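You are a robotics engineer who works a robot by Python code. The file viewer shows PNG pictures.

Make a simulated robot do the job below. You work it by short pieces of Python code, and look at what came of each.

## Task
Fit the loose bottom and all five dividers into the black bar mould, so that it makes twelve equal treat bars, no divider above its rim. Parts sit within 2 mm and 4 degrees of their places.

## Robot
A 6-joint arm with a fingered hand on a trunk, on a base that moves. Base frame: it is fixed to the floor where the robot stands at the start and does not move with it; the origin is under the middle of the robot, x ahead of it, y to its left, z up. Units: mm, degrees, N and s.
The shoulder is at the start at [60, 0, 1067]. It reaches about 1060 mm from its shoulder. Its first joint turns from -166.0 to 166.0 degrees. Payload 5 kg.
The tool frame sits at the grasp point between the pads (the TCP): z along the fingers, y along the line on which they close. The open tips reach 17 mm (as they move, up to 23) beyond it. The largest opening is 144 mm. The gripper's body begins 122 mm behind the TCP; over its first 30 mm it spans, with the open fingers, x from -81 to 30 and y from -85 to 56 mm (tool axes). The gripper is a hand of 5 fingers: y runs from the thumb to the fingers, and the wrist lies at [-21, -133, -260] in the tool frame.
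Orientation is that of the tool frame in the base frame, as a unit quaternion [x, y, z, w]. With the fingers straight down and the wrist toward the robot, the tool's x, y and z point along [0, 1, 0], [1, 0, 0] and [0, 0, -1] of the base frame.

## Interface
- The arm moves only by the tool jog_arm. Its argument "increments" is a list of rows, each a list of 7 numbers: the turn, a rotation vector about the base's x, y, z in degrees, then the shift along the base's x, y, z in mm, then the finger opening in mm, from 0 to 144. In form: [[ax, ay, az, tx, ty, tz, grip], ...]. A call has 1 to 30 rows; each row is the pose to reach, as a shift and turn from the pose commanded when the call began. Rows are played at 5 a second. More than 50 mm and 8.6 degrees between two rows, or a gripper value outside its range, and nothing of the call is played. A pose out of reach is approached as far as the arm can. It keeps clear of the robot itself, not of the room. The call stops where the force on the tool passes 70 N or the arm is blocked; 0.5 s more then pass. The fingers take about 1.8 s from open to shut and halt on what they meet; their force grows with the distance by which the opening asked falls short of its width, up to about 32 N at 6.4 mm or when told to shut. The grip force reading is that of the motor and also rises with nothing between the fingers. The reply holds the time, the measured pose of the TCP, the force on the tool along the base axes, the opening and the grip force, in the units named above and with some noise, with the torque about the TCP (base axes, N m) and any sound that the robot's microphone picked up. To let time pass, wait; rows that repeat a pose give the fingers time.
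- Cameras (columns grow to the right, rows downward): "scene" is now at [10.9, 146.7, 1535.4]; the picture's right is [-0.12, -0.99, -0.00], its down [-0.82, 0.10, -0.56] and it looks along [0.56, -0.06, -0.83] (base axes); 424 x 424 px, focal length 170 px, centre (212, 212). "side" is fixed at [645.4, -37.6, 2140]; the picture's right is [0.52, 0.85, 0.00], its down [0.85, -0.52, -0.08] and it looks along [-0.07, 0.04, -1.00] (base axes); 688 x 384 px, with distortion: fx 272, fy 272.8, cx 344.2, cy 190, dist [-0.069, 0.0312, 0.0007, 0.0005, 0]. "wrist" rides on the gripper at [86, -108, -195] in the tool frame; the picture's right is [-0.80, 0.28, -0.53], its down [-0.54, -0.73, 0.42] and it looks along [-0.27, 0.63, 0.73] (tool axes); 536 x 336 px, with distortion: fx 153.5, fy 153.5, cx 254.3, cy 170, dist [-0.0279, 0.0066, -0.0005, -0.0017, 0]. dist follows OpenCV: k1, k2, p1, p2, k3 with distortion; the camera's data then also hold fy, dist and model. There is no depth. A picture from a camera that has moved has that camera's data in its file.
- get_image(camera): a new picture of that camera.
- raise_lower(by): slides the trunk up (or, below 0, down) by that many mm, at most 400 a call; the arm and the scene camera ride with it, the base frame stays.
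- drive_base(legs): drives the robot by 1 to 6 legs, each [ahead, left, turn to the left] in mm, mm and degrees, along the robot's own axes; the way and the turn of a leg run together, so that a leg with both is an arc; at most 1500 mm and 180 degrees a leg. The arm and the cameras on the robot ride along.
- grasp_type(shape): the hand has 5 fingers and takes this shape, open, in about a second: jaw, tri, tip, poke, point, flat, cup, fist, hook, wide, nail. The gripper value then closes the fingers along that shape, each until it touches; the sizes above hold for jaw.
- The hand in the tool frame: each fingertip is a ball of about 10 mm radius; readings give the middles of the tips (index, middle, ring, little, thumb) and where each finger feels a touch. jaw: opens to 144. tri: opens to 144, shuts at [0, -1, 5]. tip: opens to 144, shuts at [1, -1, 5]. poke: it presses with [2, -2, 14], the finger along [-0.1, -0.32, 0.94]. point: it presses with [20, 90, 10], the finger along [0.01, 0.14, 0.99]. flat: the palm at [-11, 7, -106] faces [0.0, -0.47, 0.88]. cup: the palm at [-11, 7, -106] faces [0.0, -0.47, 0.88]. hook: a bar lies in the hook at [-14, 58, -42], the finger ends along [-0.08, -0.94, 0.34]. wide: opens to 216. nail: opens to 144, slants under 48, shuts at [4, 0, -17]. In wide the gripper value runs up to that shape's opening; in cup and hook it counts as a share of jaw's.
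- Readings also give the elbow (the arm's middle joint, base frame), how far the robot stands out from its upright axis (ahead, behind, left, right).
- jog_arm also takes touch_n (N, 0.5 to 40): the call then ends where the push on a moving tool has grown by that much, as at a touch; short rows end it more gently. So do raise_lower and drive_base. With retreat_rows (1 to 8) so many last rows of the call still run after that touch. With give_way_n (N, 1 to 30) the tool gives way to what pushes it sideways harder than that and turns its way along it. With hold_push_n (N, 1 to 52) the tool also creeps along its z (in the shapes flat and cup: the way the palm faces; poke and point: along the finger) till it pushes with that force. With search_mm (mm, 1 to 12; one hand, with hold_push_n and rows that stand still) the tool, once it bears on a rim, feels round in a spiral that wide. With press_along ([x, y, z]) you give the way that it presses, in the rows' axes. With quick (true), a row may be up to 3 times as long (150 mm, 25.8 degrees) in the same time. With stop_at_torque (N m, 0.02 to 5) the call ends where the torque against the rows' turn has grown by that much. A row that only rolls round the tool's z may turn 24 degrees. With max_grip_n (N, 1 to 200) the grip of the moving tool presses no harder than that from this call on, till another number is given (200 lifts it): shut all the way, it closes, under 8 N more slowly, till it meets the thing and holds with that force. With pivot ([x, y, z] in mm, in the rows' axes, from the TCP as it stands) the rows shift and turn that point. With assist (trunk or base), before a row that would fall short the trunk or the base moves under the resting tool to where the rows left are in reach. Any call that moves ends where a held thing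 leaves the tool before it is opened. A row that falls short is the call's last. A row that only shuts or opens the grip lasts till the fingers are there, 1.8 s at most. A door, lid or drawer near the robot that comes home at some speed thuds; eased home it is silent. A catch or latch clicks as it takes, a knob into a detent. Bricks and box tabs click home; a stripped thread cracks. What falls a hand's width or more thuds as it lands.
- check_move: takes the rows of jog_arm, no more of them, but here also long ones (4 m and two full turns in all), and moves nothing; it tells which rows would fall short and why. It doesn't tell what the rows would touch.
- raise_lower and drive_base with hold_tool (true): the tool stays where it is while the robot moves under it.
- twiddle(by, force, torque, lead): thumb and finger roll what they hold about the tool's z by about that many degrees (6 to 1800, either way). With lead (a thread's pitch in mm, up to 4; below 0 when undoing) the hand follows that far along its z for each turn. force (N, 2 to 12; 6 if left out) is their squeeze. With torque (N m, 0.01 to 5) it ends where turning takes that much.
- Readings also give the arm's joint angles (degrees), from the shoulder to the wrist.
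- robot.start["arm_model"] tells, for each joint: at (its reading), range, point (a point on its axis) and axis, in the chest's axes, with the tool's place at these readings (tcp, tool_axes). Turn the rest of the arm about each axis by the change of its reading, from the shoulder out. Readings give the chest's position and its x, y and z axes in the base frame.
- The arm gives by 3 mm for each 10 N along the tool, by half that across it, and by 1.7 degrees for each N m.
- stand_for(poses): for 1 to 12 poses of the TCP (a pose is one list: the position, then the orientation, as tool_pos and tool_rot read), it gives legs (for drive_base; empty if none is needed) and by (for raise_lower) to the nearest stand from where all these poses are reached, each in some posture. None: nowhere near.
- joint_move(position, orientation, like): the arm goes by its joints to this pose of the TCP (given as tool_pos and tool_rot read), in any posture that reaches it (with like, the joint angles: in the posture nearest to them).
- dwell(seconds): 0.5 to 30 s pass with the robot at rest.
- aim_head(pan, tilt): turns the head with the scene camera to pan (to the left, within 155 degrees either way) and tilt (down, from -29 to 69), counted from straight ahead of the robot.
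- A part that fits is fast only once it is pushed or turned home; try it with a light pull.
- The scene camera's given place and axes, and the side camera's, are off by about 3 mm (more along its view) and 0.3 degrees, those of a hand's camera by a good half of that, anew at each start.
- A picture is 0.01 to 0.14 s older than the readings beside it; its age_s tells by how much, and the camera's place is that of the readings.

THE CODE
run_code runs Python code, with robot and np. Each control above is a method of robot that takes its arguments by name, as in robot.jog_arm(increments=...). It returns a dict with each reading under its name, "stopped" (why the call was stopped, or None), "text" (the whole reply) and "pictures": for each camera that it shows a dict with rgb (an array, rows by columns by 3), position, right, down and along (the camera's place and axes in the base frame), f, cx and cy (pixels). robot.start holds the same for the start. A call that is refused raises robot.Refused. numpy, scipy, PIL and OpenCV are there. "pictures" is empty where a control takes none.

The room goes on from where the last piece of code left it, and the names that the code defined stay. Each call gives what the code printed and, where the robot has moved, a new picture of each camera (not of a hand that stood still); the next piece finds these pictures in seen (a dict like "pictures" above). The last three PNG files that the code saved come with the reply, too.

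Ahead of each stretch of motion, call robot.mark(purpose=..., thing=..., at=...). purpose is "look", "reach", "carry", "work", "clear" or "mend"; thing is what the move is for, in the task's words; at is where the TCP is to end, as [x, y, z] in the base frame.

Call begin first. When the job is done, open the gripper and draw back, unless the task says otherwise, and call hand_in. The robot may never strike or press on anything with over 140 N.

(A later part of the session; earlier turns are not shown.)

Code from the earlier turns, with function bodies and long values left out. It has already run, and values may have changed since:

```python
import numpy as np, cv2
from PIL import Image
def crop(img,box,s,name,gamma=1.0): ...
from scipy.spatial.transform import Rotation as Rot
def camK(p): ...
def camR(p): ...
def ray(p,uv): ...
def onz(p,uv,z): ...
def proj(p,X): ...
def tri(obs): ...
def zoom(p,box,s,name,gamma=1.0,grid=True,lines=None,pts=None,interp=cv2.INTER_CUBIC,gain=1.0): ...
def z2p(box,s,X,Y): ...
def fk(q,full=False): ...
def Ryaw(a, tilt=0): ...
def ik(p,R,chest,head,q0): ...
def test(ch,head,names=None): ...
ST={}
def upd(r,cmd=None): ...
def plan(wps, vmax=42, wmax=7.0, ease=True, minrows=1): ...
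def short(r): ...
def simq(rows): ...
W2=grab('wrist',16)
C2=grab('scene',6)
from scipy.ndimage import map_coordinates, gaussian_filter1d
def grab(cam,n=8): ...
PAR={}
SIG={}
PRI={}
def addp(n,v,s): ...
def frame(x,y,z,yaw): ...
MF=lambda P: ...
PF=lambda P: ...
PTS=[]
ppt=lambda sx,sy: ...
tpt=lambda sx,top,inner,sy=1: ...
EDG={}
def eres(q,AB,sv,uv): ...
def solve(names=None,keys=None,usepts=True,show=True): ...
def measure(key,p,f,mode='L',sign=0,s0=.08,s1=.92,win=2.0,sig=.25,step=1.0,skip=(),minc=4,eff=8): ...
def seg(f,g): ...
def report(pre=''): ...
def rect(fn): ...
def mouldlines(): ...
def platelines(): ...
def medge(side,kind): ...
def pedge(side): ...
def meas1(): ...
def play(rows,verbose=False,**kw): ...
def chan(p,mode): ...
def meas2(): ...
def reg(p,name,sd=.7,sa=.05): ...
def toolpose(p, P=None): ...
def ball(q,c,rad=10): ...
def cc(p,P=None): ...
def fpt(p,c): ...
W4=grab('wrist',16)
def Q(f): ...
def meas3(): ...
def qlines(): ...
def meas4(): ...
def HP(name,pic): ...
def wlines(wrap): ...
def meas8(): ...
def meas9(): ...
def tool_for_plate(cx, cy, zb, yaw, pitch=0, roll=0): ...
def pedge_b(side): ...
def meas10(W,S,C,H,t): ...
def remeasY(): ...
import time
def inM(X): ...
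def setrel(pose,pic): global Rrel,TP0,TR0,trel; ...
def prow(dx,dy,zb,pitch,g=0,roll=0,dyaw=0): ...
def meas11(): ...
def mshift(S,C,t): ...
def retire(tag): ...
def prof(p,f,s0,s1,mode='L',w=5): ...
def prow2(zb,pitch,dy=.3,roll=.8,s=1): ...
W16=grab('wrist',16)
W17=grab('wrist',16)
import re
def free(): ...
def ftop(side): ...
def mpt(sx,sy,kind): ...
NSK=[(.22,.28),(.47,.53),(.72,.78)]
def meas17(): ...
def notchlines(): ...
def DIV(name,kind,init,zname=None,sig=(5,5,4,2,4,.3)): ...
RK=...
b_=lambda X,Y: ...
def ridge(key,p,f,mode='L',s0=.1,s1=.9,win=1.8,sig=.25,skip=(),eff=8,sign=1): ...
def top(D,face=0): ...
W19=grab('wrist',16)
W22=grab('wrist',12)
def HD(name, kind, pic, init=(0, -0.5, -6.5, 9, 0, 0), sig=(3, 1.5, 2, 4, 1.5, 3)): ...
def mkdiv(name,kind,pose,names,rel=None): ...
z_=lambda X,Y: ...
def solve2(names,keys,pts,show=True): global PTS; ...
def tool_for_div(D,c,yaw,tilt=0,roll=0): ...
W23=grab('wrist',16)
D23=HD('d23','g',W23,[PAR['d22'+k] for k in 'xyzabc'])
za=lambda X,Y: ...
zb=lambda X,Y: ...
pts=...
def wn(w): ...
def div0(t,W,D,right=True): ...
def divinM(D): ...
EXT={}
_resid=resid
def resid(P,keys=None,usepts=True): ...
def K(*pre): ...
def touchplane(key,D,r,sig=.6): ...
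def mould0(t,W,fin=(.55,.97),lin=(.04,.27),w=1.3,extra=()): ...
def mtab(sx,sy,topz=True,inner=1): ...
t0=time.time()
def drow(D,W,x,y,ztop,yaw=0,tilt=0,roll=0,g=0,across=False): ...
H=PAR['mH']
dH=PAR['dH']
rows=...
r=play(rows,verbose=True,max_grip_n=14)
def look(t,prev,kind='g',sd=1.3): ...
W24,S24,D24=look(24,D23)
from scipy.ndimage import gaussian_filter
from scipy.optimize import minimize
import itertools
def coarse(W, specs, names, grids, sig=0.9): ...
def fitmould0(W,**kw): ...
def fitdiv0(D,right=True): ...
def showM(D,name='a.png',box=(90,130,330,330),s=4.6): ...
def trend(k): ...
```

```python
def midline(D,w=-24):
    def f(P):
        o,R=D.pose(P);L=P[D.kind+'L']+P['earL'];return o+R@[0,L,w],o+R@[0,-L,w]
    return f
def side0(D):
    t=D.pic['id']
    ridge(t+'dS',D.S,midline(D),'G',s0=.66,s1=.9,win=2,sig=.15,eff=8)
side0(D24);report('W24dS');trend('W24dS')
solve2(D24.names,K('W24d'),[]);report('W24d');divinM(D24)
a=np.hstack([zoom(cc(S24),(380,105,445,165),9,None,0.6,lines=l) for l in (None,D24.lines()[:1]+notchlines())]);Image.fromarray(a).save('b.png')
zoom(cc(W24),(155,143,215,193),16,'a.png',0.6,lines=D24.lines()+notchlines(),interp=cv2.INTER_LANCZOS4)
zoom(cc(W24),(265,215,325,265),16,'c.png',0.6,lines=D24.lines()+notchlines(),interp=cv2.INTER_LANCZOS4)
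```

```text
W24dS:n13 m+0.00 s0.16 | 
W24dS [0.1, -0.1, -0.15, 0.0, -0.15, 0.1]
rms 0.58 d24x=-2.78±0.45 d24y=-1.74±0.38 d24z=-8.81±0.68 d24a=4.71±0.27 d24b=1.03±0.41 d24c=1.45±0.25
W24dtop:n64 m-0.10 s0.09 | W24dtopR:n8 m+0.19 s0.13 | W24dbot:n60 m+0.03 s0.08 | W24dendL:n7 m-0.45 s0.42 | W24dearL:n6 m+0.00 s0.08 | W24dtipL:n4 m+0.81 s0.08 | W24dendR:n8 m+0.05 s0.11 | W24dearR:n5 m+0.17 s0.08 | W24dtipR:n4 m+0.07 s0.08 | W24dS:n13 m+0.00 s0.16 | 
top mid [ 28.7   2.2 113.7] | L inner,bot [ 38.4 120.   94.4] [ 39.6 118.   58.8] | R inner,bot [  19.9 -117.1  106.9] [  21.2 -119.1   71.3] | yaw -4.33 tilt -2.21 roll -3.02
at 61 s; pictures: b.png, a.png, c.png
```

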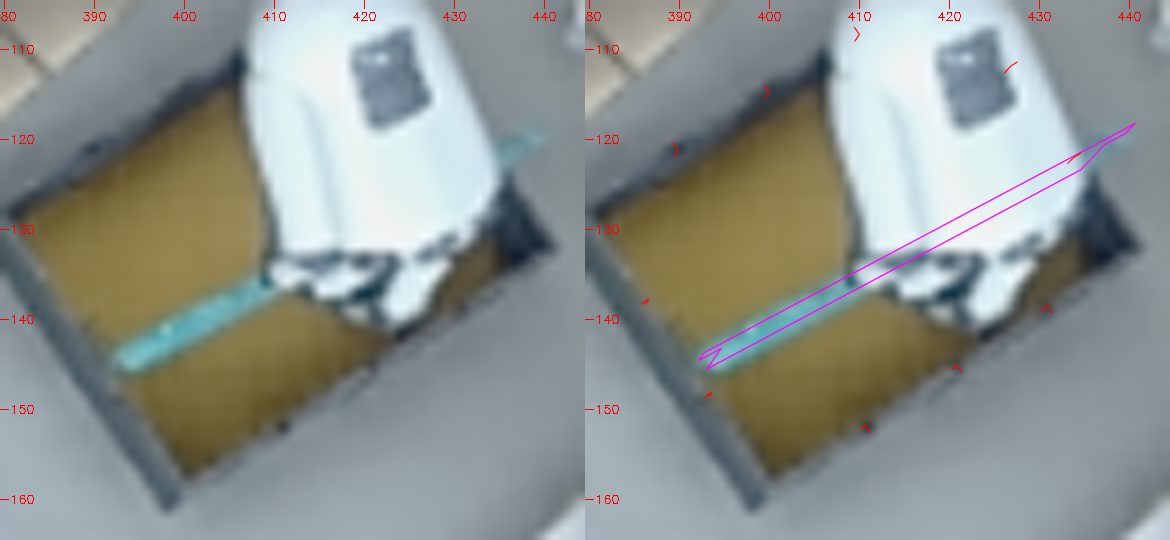

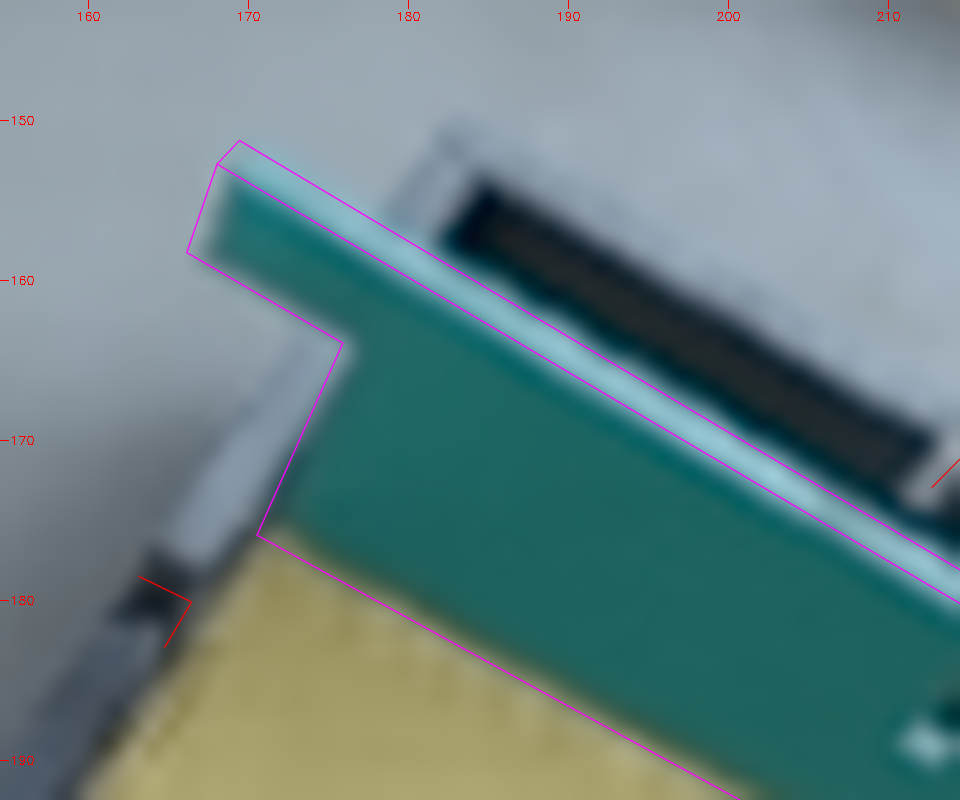

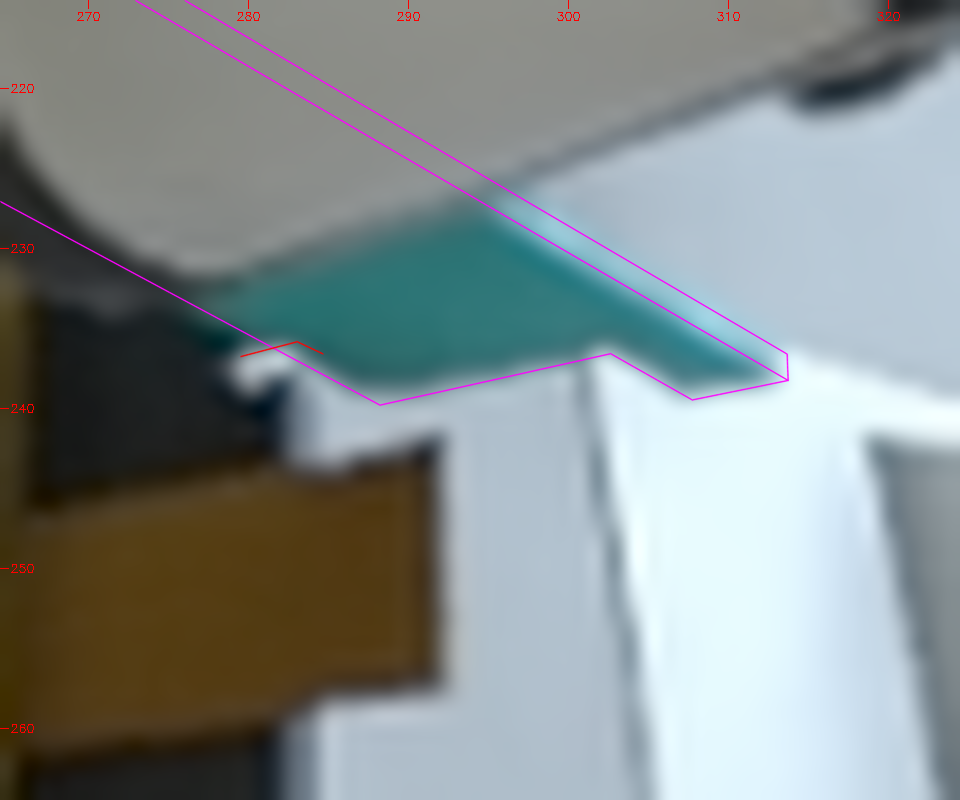

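```python
def nseg(wall,j):
    def f(P):
        H=P['mH'];t=P['mt']
        if wall in 'LR': sy=1 if wall=='L' else -1; return MF(P)([[j*P['nx'],sy*(P['mA']-t/2),H],[j*P['nx'],sy*(P['mA']-t/2),H-14]])
        sx=1 if wall=='F' else -1; return MF(P)([[sx*(P['mB']-t/2),j*P['ny'],H],[sx*(P['mB']-t/2),j*P['ny'],H-14]])
    return f
def notch(key,W,wall,j,**kw): ridge(key,W,nseg(wall,j),'L',s0=.55,s1=.95,win=1.8,sig=.2,eff=2,**kw)
for W in(W23,W24):
    w=W['id']
    notch(w+'mnR-',W,'R',-1);notch(w+'mnF+',W,'F',1)
notch('W23mnR+',W23,'R',1);notch('W23mnF0',W23,'F',0)
notch('W17nF0',W17,'F',0);notch('W17nF-',W17,'F',-1);notch('W16nF0',W16,'F',0);notch('W16nF+',W16,'F',1)
for k in('W23mn','W24mn','W17n','W16n'):report(k)
def ntop(wall,j,half=9):  # line along the rim's top across a notch
    def f(P):
        H=P['mH'];t=P['mt']
        if wall in 'LR': sy=1 if wall=='L' else -1; return MF(P)([[j*P['nx']-half,sy*(P['mA']-t/2),H],[j*P['nx']+half,sy*(P['mA']-t/2),H]])
        sx=1 if wall=='F' else -1; return MF(P)([[sx*(P['mB']-t/2),j*P['ny']-half,H],[sx*(P['mB']-t/2),j*P['ny']+half,H]])
    return f
def along(W,f):
    A,B=f(PAR);X=np.linspace(A,B,19);u=proj(cc(W),X);return np.round(map_coordinates(W['f32'].mean(2),u.T[::-1],order=3)).astype(int)
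print(np.arange(-9,10))
for W in(W23,W24):
    for wj in[('N',1),('N',0),('N',-1),('L',-1),('L',1),('R',-1),('R',1)]: print(W['id'],wj,along(W,ntop(*wj)))
for wj in[('R',-1),('R',1),('N',-1),('N',0)]: print('W17',wj,along(W17,ntop(*wj)))
```

```text
W23mnR-:n3 m-0.10 s0.00 | W23mnF+:n3 m+0.00 s0.05 | W23mnR+:n3 m+0.00 s0.00 | W23mnF0:n2 m-0.30 s0.10 | 
W24mnR-:n3 m-0.20 s0.05 | W24mnF+:n3 m+0.10 s0.05 | 
W17nF0:n3 m-0.10 s0.00 | W17nF-:n3 m-0.40 s0.09 | 
W16nF0:n3 m-0.20 s0.00 | W16nF+:n3 m+0.00 s0.05 | 
[-9 -8 -7 -6 -5 -4 -3 -2 -1  0  1  2  3  4  5  6  7  8  9]
W23 ('N', 1) [66 66 66 67 58 38 28 22 21 31 36 43 51 58 68 69 68 67 67]
W23 ('N', 0) [72 73 74 74 65 45 31 24 16  9 11 22 42 59 67 70 71 71 71]
W23 ('N', -1) [72 72 73 71 63 49 37 35 31 18  9 15 34 54 67 71 71 70 69]
W23 ('L', -1) [55 56 57 58 58 49 44 46 28 15 20 29 33 36 46 50 50 50 49]
W23 ('L', 1) [74 62 50 45 44 44 45 45 44 44 44 44 44 43 43 43 43 43 44]
W23 ('R', -1) [ 91  90  87  90  96 101 114 133 149 157 143 100  65  58  66  77  82  78  71]
W23 ('R', 1) [ 95  92  91  96 111 134 154 158 147 124  98  77  70  81  95 103 106 106 103]
W24 ('N', 1) [67 69 70 69 52 33 30 27 17 15 16 34 48 60 67 67 67 68 68]
W24 ('N', 0) [73 75 78 75 57 36 26 24 18  9  8 23 54 71 68 67 67 67 67]
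W24 ('N', -1) [67 68 68 67 61 45 33 30 27 19 12 14 32 52 61 65 67 68 68]
W24 ('L', -1) [73 74 76 77 78 59 46 33 18 15 19 27 29 35 59 70 67 65 63]
W24 ('L', 1) [ 42  42  44  45  41  30  16   8   8  11  14  21  41  70  89  96  98  99 101]
W24 ('R', -1) [ 69  70  70  70  80  99 124 145 158 165 149 110  78  63  64  69  72  73  73]
W24 ('R', 1) [ 96  97 101 108 118 124 112  85  60  46  41  43  45  46  47  48  49  49  51]
W17 ('R', -1) [ 94  94  95  96  96  95  98 109 128 135 114  71  39  37  62  84  92  92  91]
W17 ('R', 1) [111 116 115 115 115 118 132 144 128  94  61  45  51  78 111 125 123 120 120]
W17 ('N', -1) [88 88 89 89 84 63 38 29 24 18 28 46 59 64 78 86 83 82 82]
W17 ('N', 0) [84 84 84 82 75 58 38 31 35 40 47 63 77 82 85 85 84 85 85]
at 61 s; pictures: none, as the robot has not moved
```

```python
robot.mark(purpose="carry",thing="first long (green) divider",at=[509,443,851])
PAR.update(nx=30.0,ny=60.0);eH=PAR['eH']
rows=np.array([drow(D24,W24,29.4,1,113,-2,-1,-1.5),drow(D24,W24,30,-.3,111,0,0,0),drow(D24,W24,30,-.3,107,0,0,0),drow(D24,W24,30,-.3,100),drow(D24,W24,30,-.3,88),drow(D24,W24,30,-.3,H+eH+5)]);print(rows.round(2))
r=play(rows,verbose=True,touch_n=3)
W25,S25,D25=look(25,D24)
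fitmould0(W25);
zoom(cc(W25),(90,130,330,330),4.6,'a.png',0.6,lines=D25.lines()+mouldlines()[1:2]+notchlines())
```

```text
[[  1.54   1.18   2.4    0.46  -0.79  -0.68   0.  ]
 [  3.02   2.21   4.38   0.87  -1.75  -2.66   0.  ]
 [  3.02   2.21   4.38   0.87  -1.75  -6.66   0.  ]
 [  3.02   2.21   4.38   0.87  -1.75 -13.66   0.  ]
 [  3.02   2.21   4.38   0.87  -1.75 -25.66   0.  ]
 [  3.02   2.21   4.38   0.87  -1.75 -38.76   0.  ]]
clock: 63.7
tool_pos: [511.7, 446.5, 867.3]
tool_rot: [0.701, 0.712, 0.023, 0.039]
ft_force: [-0.6, 0.7, -0.3]
torque: [0.02, -0.01, 0.05]
finger_gap: 0.6
gripper_force: 14.0
shape: tri
fingertips: [[12.0, 5.8, 5.5], [-12.8, 6.1, 4.2], [-34.8, -6.3, -93.3], [-52.4, -7.5, -99.9], [-1.0, -9.3, 2.7]]
touch: [[11.0, -2.7, 4.1], [-12.6, -1.3, 3.2], -, -, [-0.8, -4.6, 3.5]]
joint angles: [-65.3, 33.2, 0.0, 95.2, -70.7, 55.5, 87.5]
elbow: [213.8, 113.3, 1341.6]
joints allow a turn about the tool's z of: [90.0, -40.0]
trunk travel left (down, up): [-476.0, 114.0]
robot x, y, heading: [59.9, -92.4, 0.2]
stands out: [518.0, 319.0, 647.0, 319.0]
chest position: [59.6, -91.3, 1065.9]
chest axes: [[1.0, 0.0031, -0.0005], [-0.0031, 1.0, -0.0021], [0.0005, 0.0021, 1.0]]
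head pan, tilt: [-6.6, 55.8]
rms 0.29 W25_dx=-0.38±0.30 W25_dy=0.13±0.30 W25_dz=0.33±0.28 W25_ax=-0.05±0.06 W25_ay=-0.03±0.09 W25_az=-0.07±0.05
score 0.92 W25mNin:n128 m+0.07 s0.19 | W25mNtop:n129 m-0.10 s0.29 | W25mRin:n40 m+0.02 s0.27 | W25mFin:n50 m+0.01 s0.07 | W25mLin:n55 m-0.06 s0.11 | W25mLin2:n7 m+0.12 s0.05 |
at 64 s; pictures: scene, wrist, side, a.png
```

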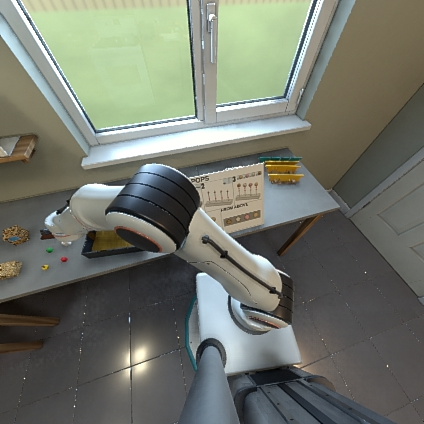

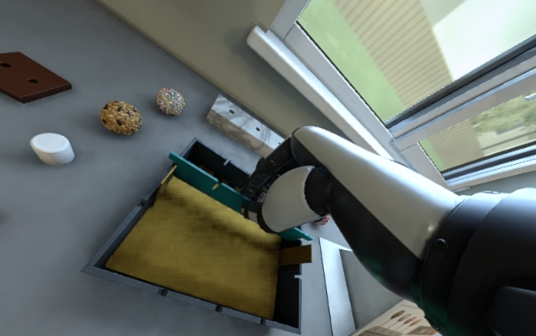

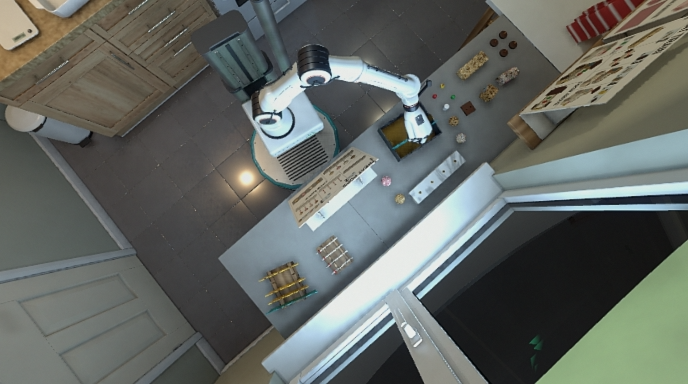

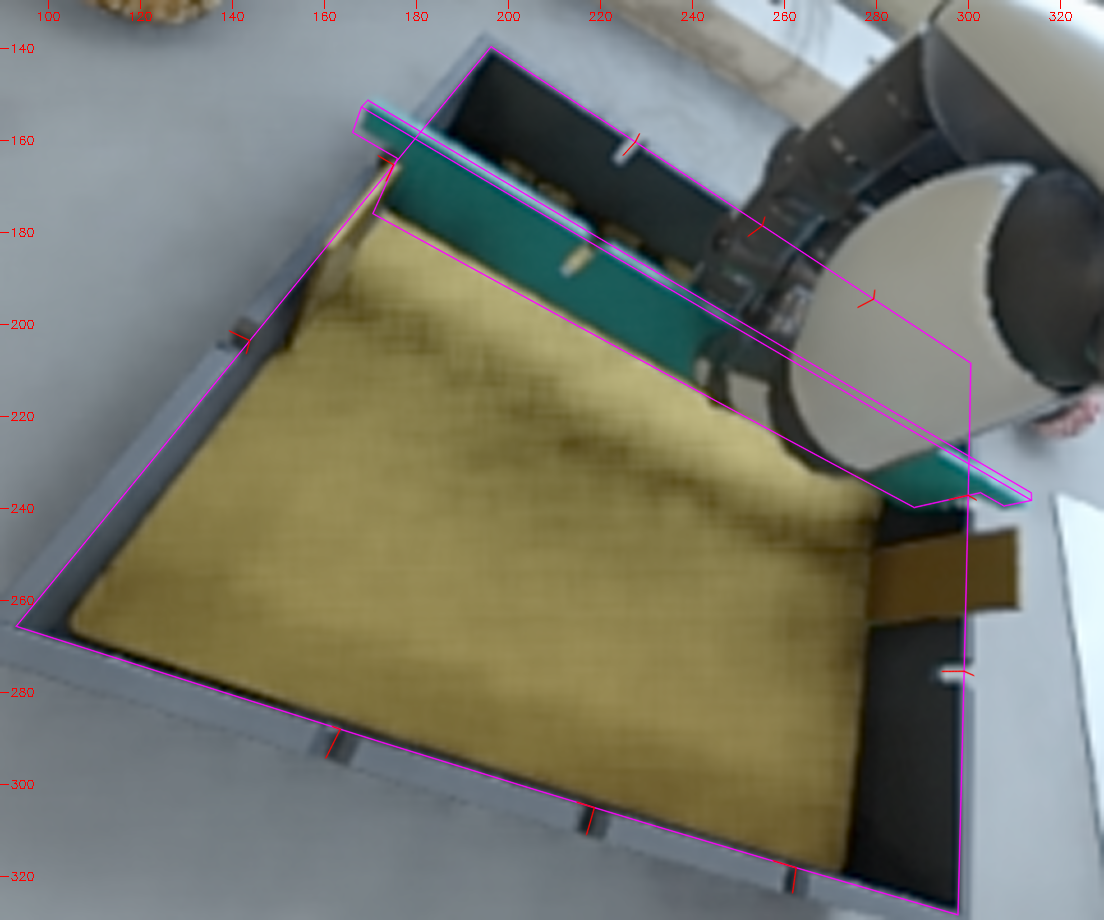

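```python
def fitdivIn(D,drop=('endL','endR'),docoarse=True):
    W=D.pic;w=W['id'];m='G' if D.kind=='g' else 'Y';n=D.name
    if docoarse:
        sp=[(seg(D(1,'bot'),D(-1,'bot')),m,-1,.05,.42),(top(D,-1),m,1,.03,.2),(seg(D(1,'tipb'),D(1,'inner')),m,-1,.1,.9),(top(D,-1),'L',1,.92,.99)]
    touchplane(w+'dtouch',D,D.r)
    for i in range(3):
        div0(w+'d',W,D)
        for k in drop: EDG.pop(w+'d'+k,None)
        if i: side0(D)
        solve2(D.names,K(w+'d'),[],show=i==2)
    report(w+'d');divinM(D)
fitdivIn(D25)
zoom(cc(W25),(155,143,215,193),16,'a.png',0.6,lines=D25.lines()+notchlines(),interp=cv2.INTER_LANCZOS4)
zoom(cc(W25),(270,215,330,265),16,'c.png',0.6,lines=D25.lines()+notchlines(),interp=cv2.INTER_LANCZOS4)
a=np.hstack([zoom(cc(S25),(380,105,445,165),9,None,0.6,lines=l) for l in (None,D25.lines()[:1]+notchlines())]);Image.fromarray(a).save('b.png')
```

```text
rms 0.31 d25x=-3.07±0.48 d25y=-1.87±0.36 d25z=-8.88±0.63 d25a=4.28±0.28 d25b=0.72±0.43 d25c=0.36±0.27
W25dtop:n64 m+0.01 s0.09 | W25dtopR:n8 m+0.09 s0.16 | W25dbot:n60 m+0.03 s0.09 | W25dearL:n4 m+0.00 s0.03 | W25dtipL:n4 m+0.07 s0.08 | W25dearR:n5 m+0.19 s0.08 | W25dtipR:n4 m-0.28 s0.11 | W25dS:n12 m-0.08 s0.13 | 
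top mid [30.7  0.  75.9] | L inner,bot [ 33.  118.9  61.3] [ 33.5 118.4  25.6] | R inner,bot [  28.7 -119.2   64.4] [  29.1 -119.7   28.7] | yaw -1.03 tilt -0.71 roll -0.74
at 64 s; pictures: a.png, c.png, b.png
```

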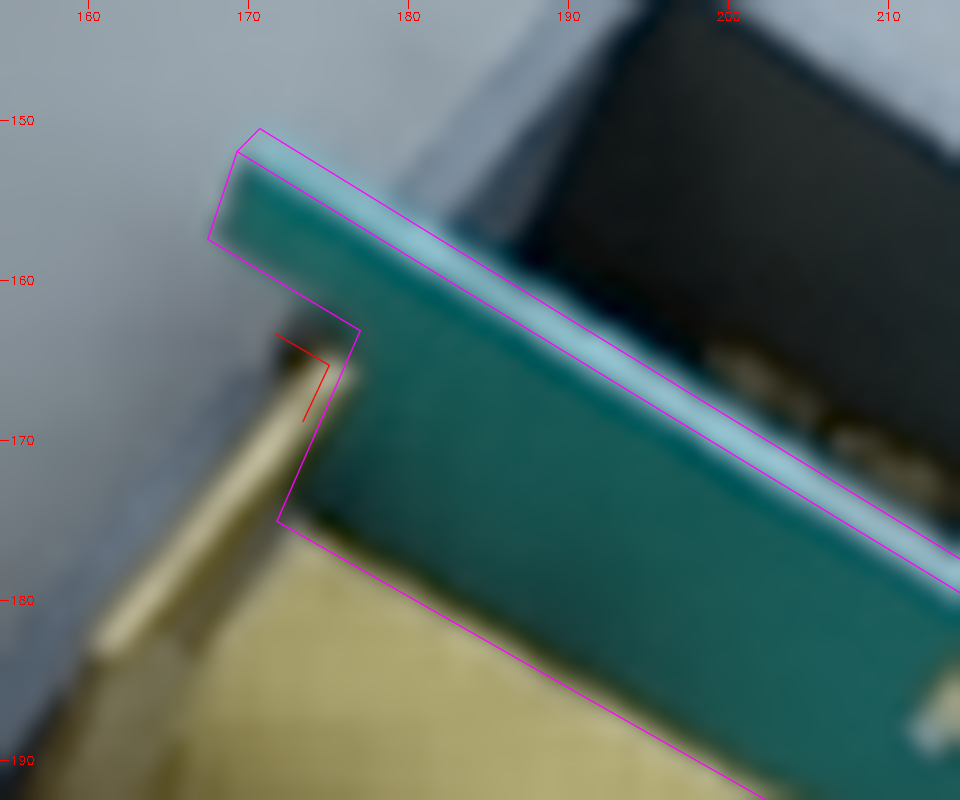

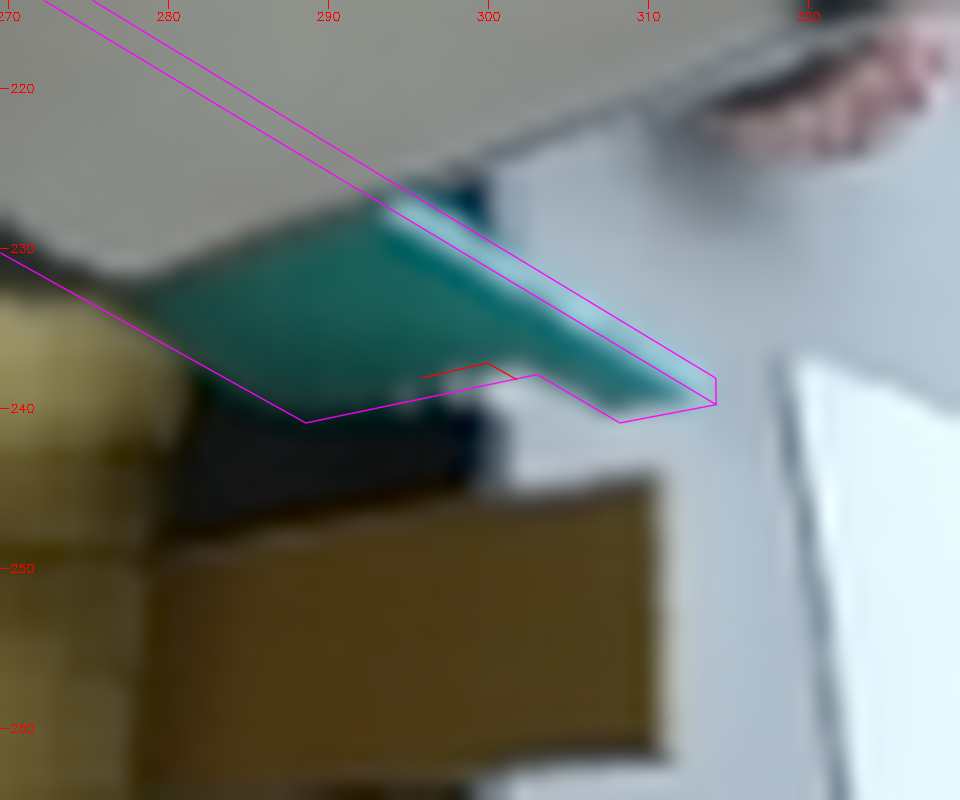

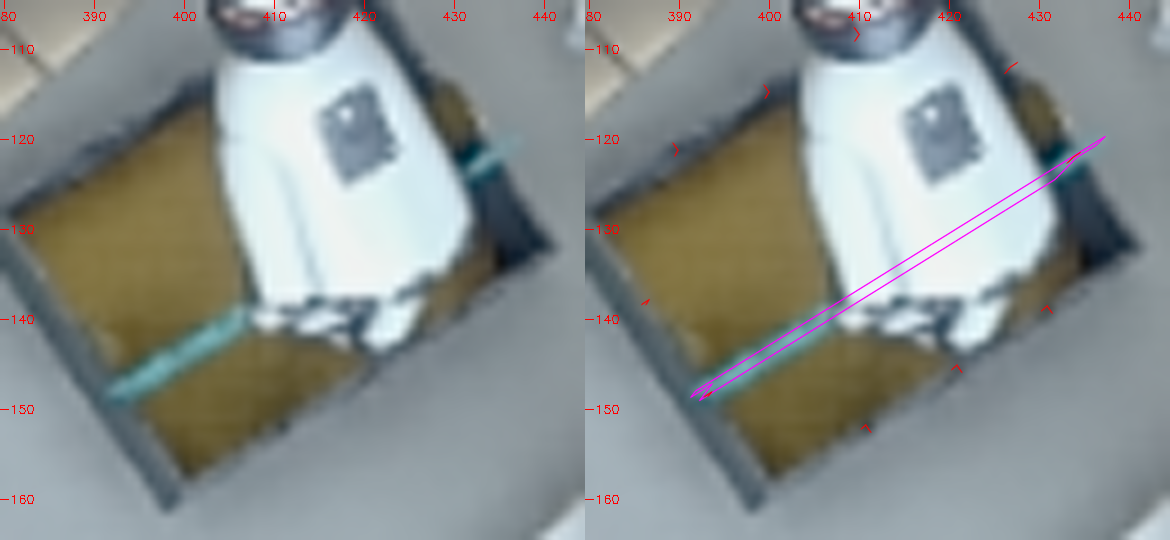

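```python
robot.mark(purpose="work",thing="first long (green) divider",at=[509,443,848])
rows=np.array([drow(D25,W25,30,0,z) for z in(75,73,70,66,62,58,55,53)]);print(rows.round(2)[[0,-1]])
r=play(rows,verbose=True,touch_n=5)
W26,S26,D26=look(26,D25)
fitmould0(W26);fitdivIn(D26,drop=('endL','endR','earL','earR'))
showM(D26)
zoom(cc(W26),(155,138,215,188),16,'b.png',0.6,interp=cv2.INTER_LANCZOS4)
zoom(cc(W26),(270,215,330,265),16,'c.png',0.6,interp=cv2.INTER_LANCZOS4)
```

```text
[[  0.72   0.74   1.04  -0.86   0.11  -0.9    0.  ]
 [  0.72   0.74   1.04  -0.86   0.11 -22.9    0.  ]]
clock: 65.9
tool_pos: [511.3, 446.6, 849.3]
tool_rot: [0.695, 0.718, 0.023, 0.028]
ft_force: [0.4, -0.6, 0.7]
torque: [-0.03, 0.0, -0.01]
finger_gap: 0.7
gripper_force: 14.2
shape: tri
fingertips: [[12.0, 5.8, 5.5], [-12.8, 6.1, 4.2], [-34.8, -6.3, -93.3], [-52.4, -7.5, -99.9], [-1.0, -9.3, 2.7]]
touch: [[11.7, -2.0, 3.8], [-13.0, -1.2, 3.1], -, -, [-1.4, -4.2, 3.8]]
joint angles: [-64.7, 34.0, 0.0, 96.6, -70.7, 51.8, 90.0]
elbow: [218.4, 114.9, 1339.5]
joints allow a turn about the tool's z of: [90.0, -40.0]
trunk travel left (down, up): [-476.0, 114.0]
robot x, y, heading: [59.9, -92.4, 0.2]
stands out: [518.0, 319.0, 641.0, 319.0]
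chest position: [59.5, -91.5, 1065.9]
chest axes: [[1.0, 0.0032, -0.0004], [-0.0032, 1.0, -0.0019], [0.0004, 0.002, 1.0]]
head pan, tilt: [-6.6, 55.8]
stopped in row 8: the force on the tool changed by as much as was asked; the commanded pose now lies on the row's line, as far along as the tool got
rms 0.23 W26_dx=-1.26±0.27 W26_dy=-1.61±0.28 W26_dz=0.96±0.26 W26_ax=-0.09±0.06 W26_ay=0.02±0.09 W26_az=0.03±0.05
score 0.89 W26mNin:n136 m+0.08 s0.18 | W26mNtop:n140 m-0.13 s0.30 | W26mRin:n43 m+0.05 s0.11 | W26mFin:n50 m+0.01 s0.06 | W26mLin:n58 m-0.03 s0.11 | W26mLin2:n7 m+0.04 s0.06 | 
  few W26dendR
  few W26dearR
  few W26dendR
  few W26dearR
  few W26dendR
  few W26dearR
rms 1.09 d26x=-2.99±0.48 d26y=-1.44±0.35 d26z=-8.55±0.63 d26a=6.02±0.34 d26b=0.51±0.43 d26c=0.49±0.29
W26dtop:n63 m-0.09 s0.37 | W26dtopR:n8 m-0.18 s0.32 | W26dbot:n22 m+0.12 s0.79 | W26dtipL:n4 m+0.09 s0.09 | W26dtipR:n3 m-0.17 s0.67 | W26dS:n12 m-0.03 s0.14 | 
top mid [29.9 -0.6 56.7] | L inner,bot [ 29.2 118.5  43.7] [ 28.  118.6   8.1] | R inner,bot [  29.6 -119.6   43.5] [  28.4 -119.6    7.8] | yaw 0.10 tilt 2.01 roll 0.06
at 66 s; pictures: scene, wrist, side, a.png, b.png, c.png
```

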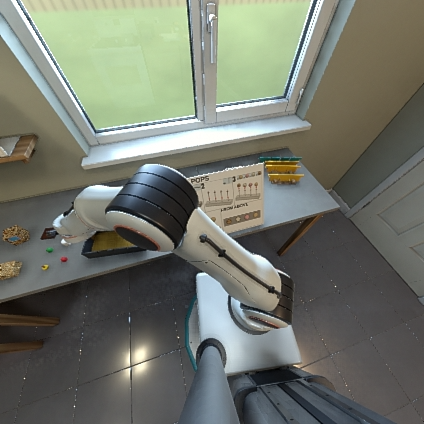

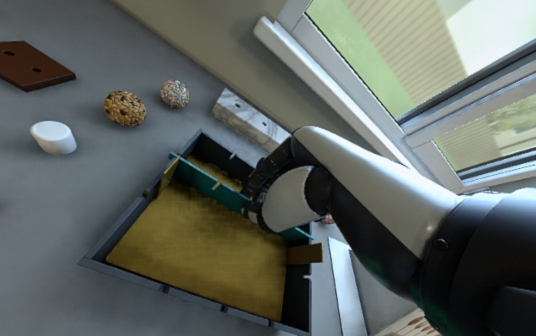

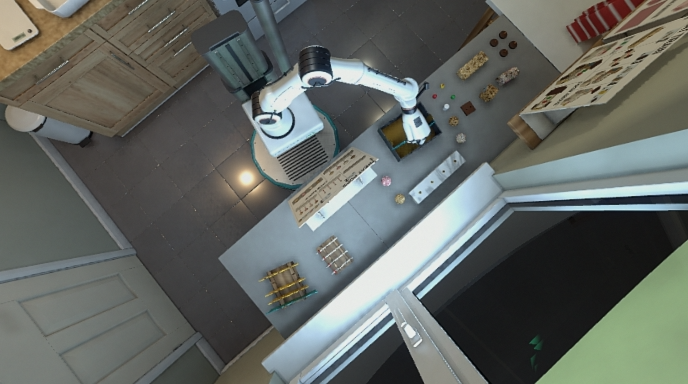

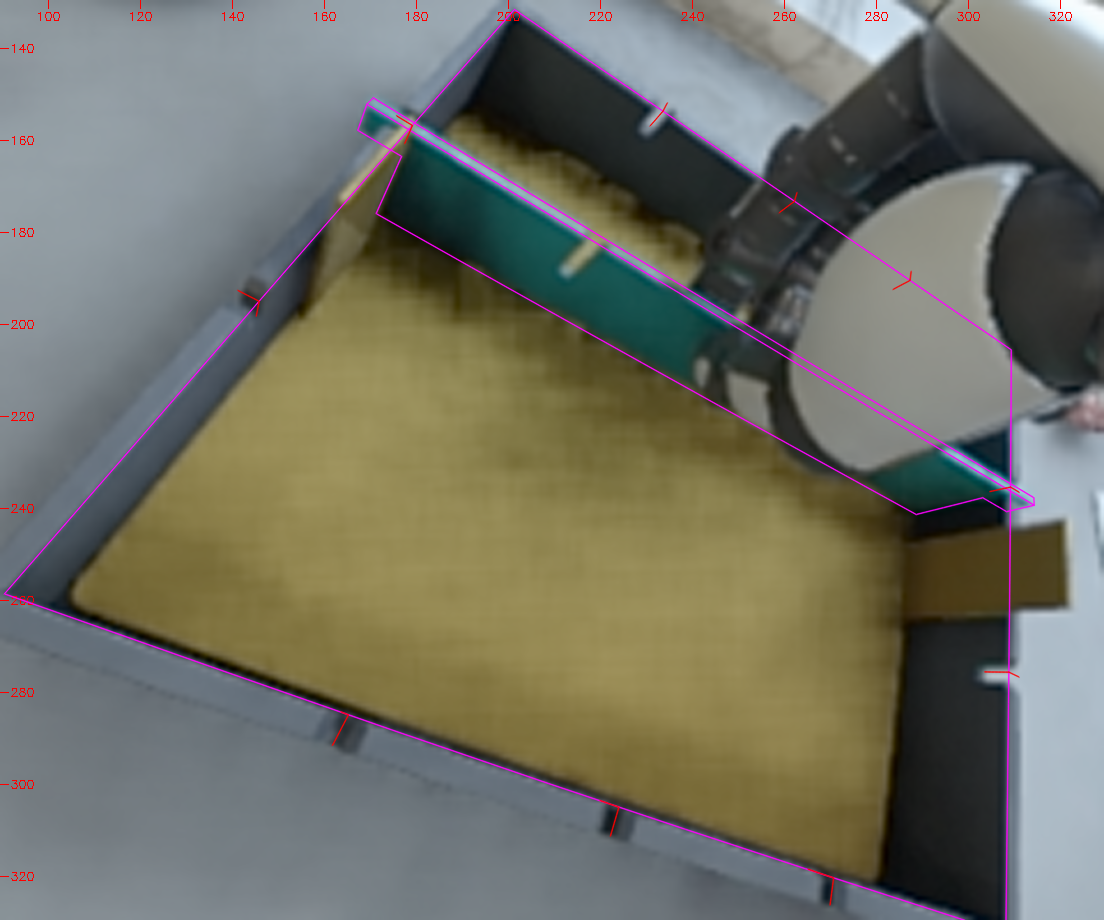

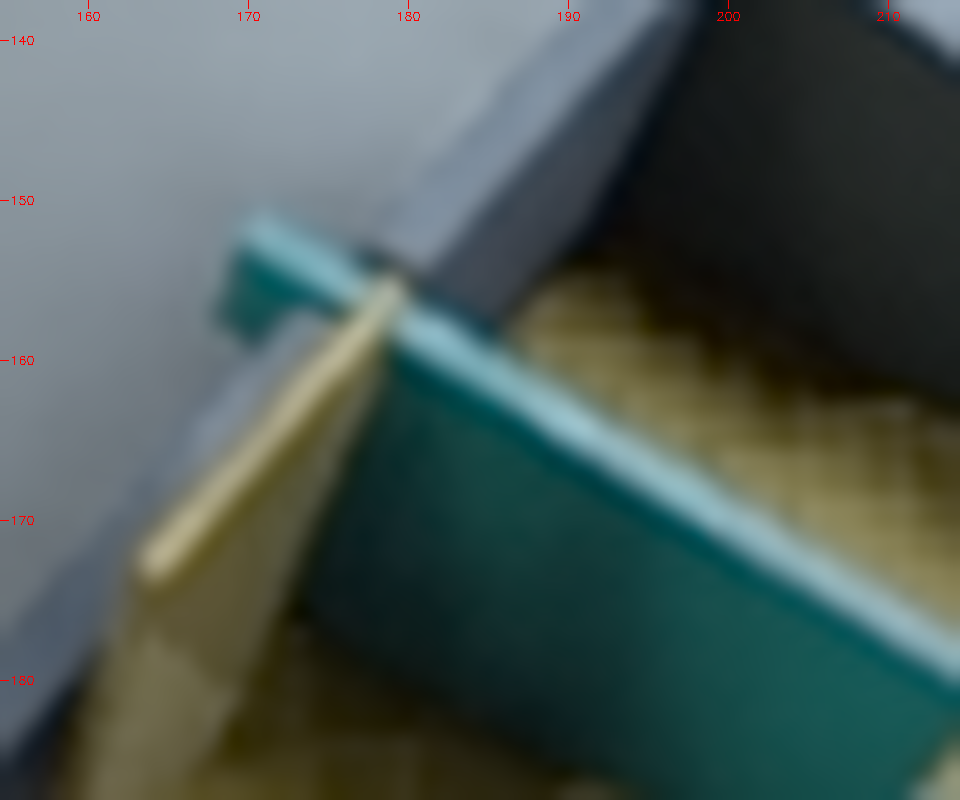

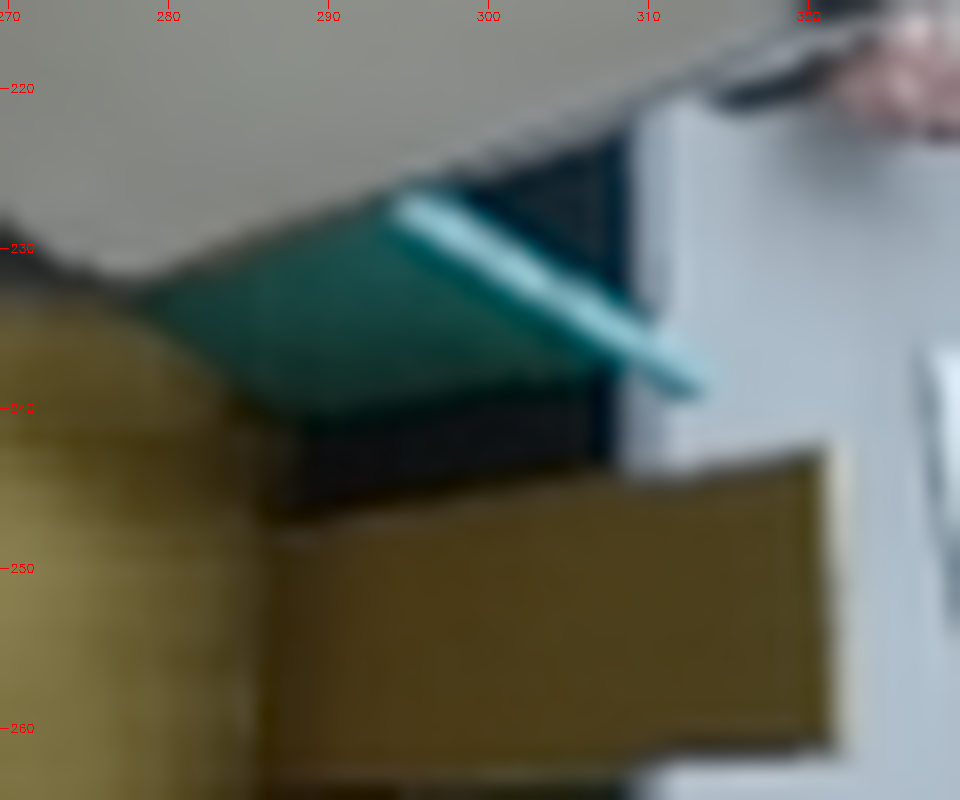

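```python
robot.mark(purpose="clear",thing="first long (green) divider",at=[511,446,900])
r=play([[0,0,0,0,0,0,18]],max_grip_n=14)
print(r['text'].split('fingertips')[1].split('joint')[0])
zoom(cc(W22),(100,0,380,170),4,'a.png',0.8)
zoom(cc(S25),(240,230,420,384),6,'b.png',0.8,lines=sum([RK[k].lines()[1:] for k in RK],[]))
```

```text
t 67.4 stop: None | pos [510.9, 446.5, 849.0] yaw 1.88 z [ 0.0722 -0.0059 -0.9974] | F [-0.4, -0.8, -0.1] T [0.0, 0.0, 0.03] | gap 17.9 gf 0.0
: [[12.0, 18.5, 6.4], [-13.0, 18.1, 5.2], [-35.2, -8.9, -79.8], [-52.3, -9.5, -91.2], [0.3, -20.3, 4.3]]
at 67 s; pictures: scene, wrist, side, a.png, b.png
```

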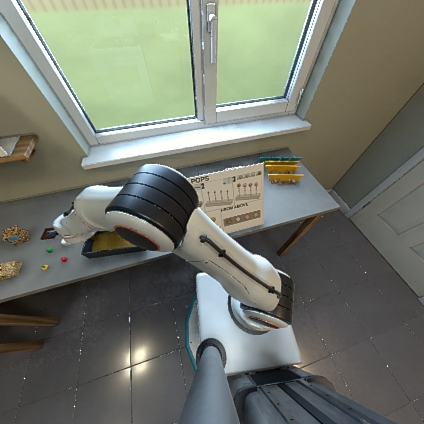

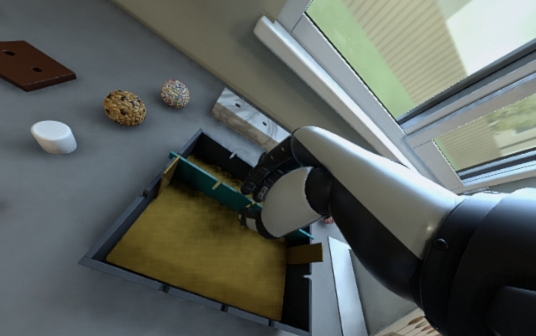

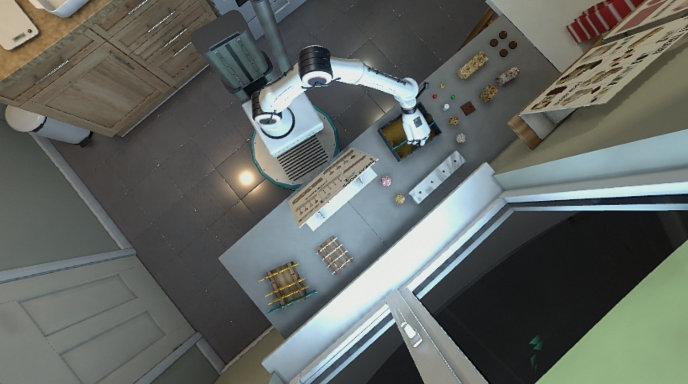

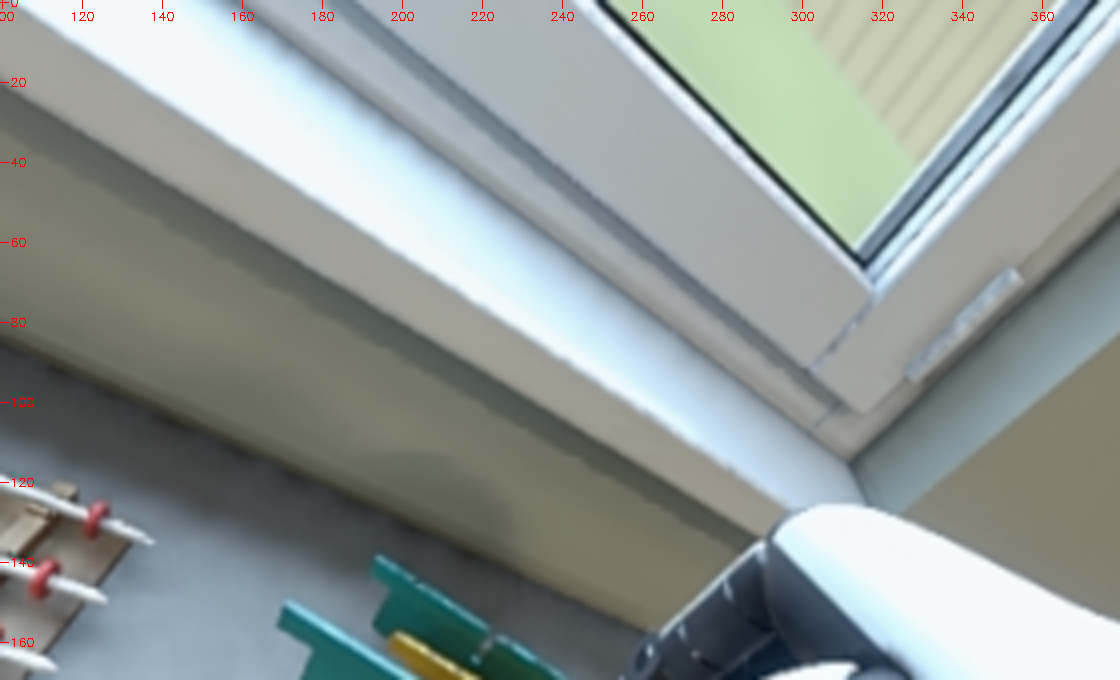

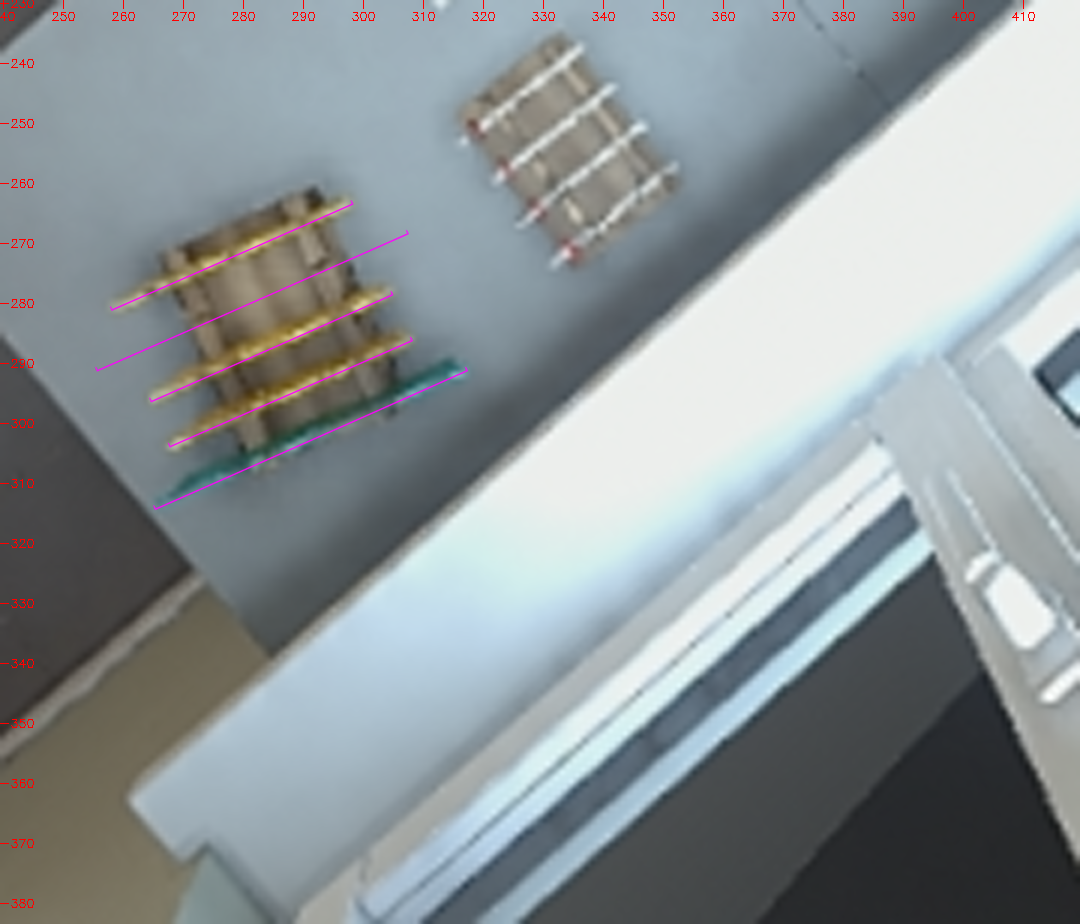

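```python
for z in(960,983): print(onz(cc(S25),[z2p((240,230),6,270,662),z2p((240,230),6,560,405),z2p((240,230),6,890,112)],z).round(0).tolist())
e=ray(cc(W22),[z2p((100,0),4,400,240),z2p((100,0),4,700,455)]);print(onz(cc(W22),[z2p((100,0),4,400,240),z2p((100,0),4,700,455)],983).round(0))
g2=RK['g2'].pose(PAR)[0];print(g2)
rows=plan([(ST['p']+[0,0,35],None,18),((530,385,1060),Ryaw(1,-5),18),((600,150,1128),Ryaw(-1,-5),18),((700,-190,1122),Ryaw(-4,-5),16),((835,-410,1020),Ryaw(-6.5,-5),16),((g2[0]-3,g2[1],925),Ryaw(-7,-5),16),((g2[0],g2[1],885),Ryaw(-7,-5),16)],vmax=49.5)
print(len(rows))
for o_ in simq(rows)[1::2]: print(o_)
```

```text
[[987.0, -536.0, 960.0], [938.0, -265.0, 960.0], [882.0, 44.0, 960.0]]
[[981.0, -526.0, 983.0], [932.0, -261.0, 983.0], [878.0, 42.0, 983.0]]
[[ 949. -284.  983.]
 [ 958. -449.  983.]]
[ 885.60391124 -464.75141805  857.76136804]
28
([512.0, 444.0, 915.0], [-65.0, 28.0, 0.0, 96.0, -67.0, 57.0, 81.0], np.float64(0.0))
([520.0, 418.0, 1007.0], [-63.0, 19.0, 0.0, 95.0, -64.0, 63.0, 69.0], np.float64(0.0))
([538.0, 358.0, 1078.0], [-58.0, 9.0, 0.0, 98.0, -61.0, 65.0, 59.0], np.float64(0.0))
([564.0, 270.0, 1111.0], [-49.0, -0.0, 0.0, 104.0, -56.0, 62.0, 51.0], np.float64(0.0))
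([592.0, 178.0, 1127.0], [-38.0, -7.0, 0.0, 109.0, -49.0, 57.0, 40.0], np.float64(0.0))
([618.0, 85.0, 1128.0], [-25.0, -12.0, 0.0, 113.0, -39.0, 49.0, 27.0], np.float64(0.0))
([643.0, -9.0, 1127.0], [-10.0, -12.0, 0.0, 114.0, -25.0, 44.0, 9.0], np.float64(0.0))
([669.0, -103.0, 1125.0], [4.0, -9.0, 0.0, 111.0, -10.0, 41.0, -12.0], np.float64(0.0))
([702.0, -194.0, 1122.0], [15.0, -1.0, 0.0, 104.0, 1.0, 42.0, -29.0], np.float64(0.0))
([745.0, -279.0, 1102.0], [23.0, 10.0, 0.0, 93.0, 8.0, 44.0, -40.0], np.float64(0.0))
([794.0, -353.0, 1064.0], [28.0, 23.0, 0.0, 81.0, 12.0, 44.0, -47.0], np.float64(0.0))
([842.0, -419.0, 1011.0], [31.0, 38.0, 0.0, 66.0, 13.0, 46.0, -50.0], np.float64(0.0))
([881.0, -464.0, 936.0], [32.0, 53.0, 0.0, 52.0, 15.0, 45.0, -52.0], np.float64(0.0))
([886.0, -465.0, 885.0], [32.0, 56.0, 0.0, 53.0, 19.0, 41.0, -54.0], np.float64(0.0))
at 67 s; pictures: none, as the robot has not moved
```

```python
tp,tR=toolpose(W25)
for uv in [z2p((380,105),9,385,352),z2p((380,105),9,425,305),z2p((380,105),9,470,230),z2p((380,105),9,330,332)]:
    print([ (tR.T@(onz(cc(S25),uv,tp[2]+h)[0]-tp)).round(0).tolist() for h in(30,70,110)])
tp,tR=toolpose(W2)
o=np.array(cc(C2)['position']);n=tR[:,0]
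for uv in [(162,171),(157,166),(153,160),(151.5,152),(151,145),(153,139),(177,166),(179,166),(182,158),(184,150)]:
    v=ray(cc(C2),uv)[0];t=((tp+tR@[15,0,0])-o)@n/(v@n);print(uv,(tR.T@(o+t*v-tp)).round(0))
zoom(cc(C2),(140,105,200,180),13,'a.png',0.8)
```

```text
[[-8.0, 59.0, -25.0], [-24.0, 65.0, -64.0], [-40.0, 71.0, -103.0]]
[[24.0, 49.0, -26.0], [7.0, 56.0, -66.0], [-11.0, 62.0, -105.0]]
[[67.0, 29.0, -29.0], [48.0, 35.0, -68.0], [29.0, 42.0, -108.0]]
[[-26.0, 35.0, -26.0], [-42.0, 42.0, -66.0], [-58.0, 48.0, -105.0]]
(162, 171) [15. 45.  5.]
(157, 166) [ 15.  59. -27.]
(153, 160) [ 15.  66. -61.]
(151.5, 152) [ 15.  62. -99.]
(151, 145) [  15.   55. -129.]
(153, 139) [  15.   41. -152.]
(177, 166) [ 15. -25.  -4.]
(179, 166) [ 15. -34.  -2.]
(182, 158) [ 15. -54. -41.]
(184, 150) [ 15. -68. -79.]
at 67 s; pictures: a.png
```

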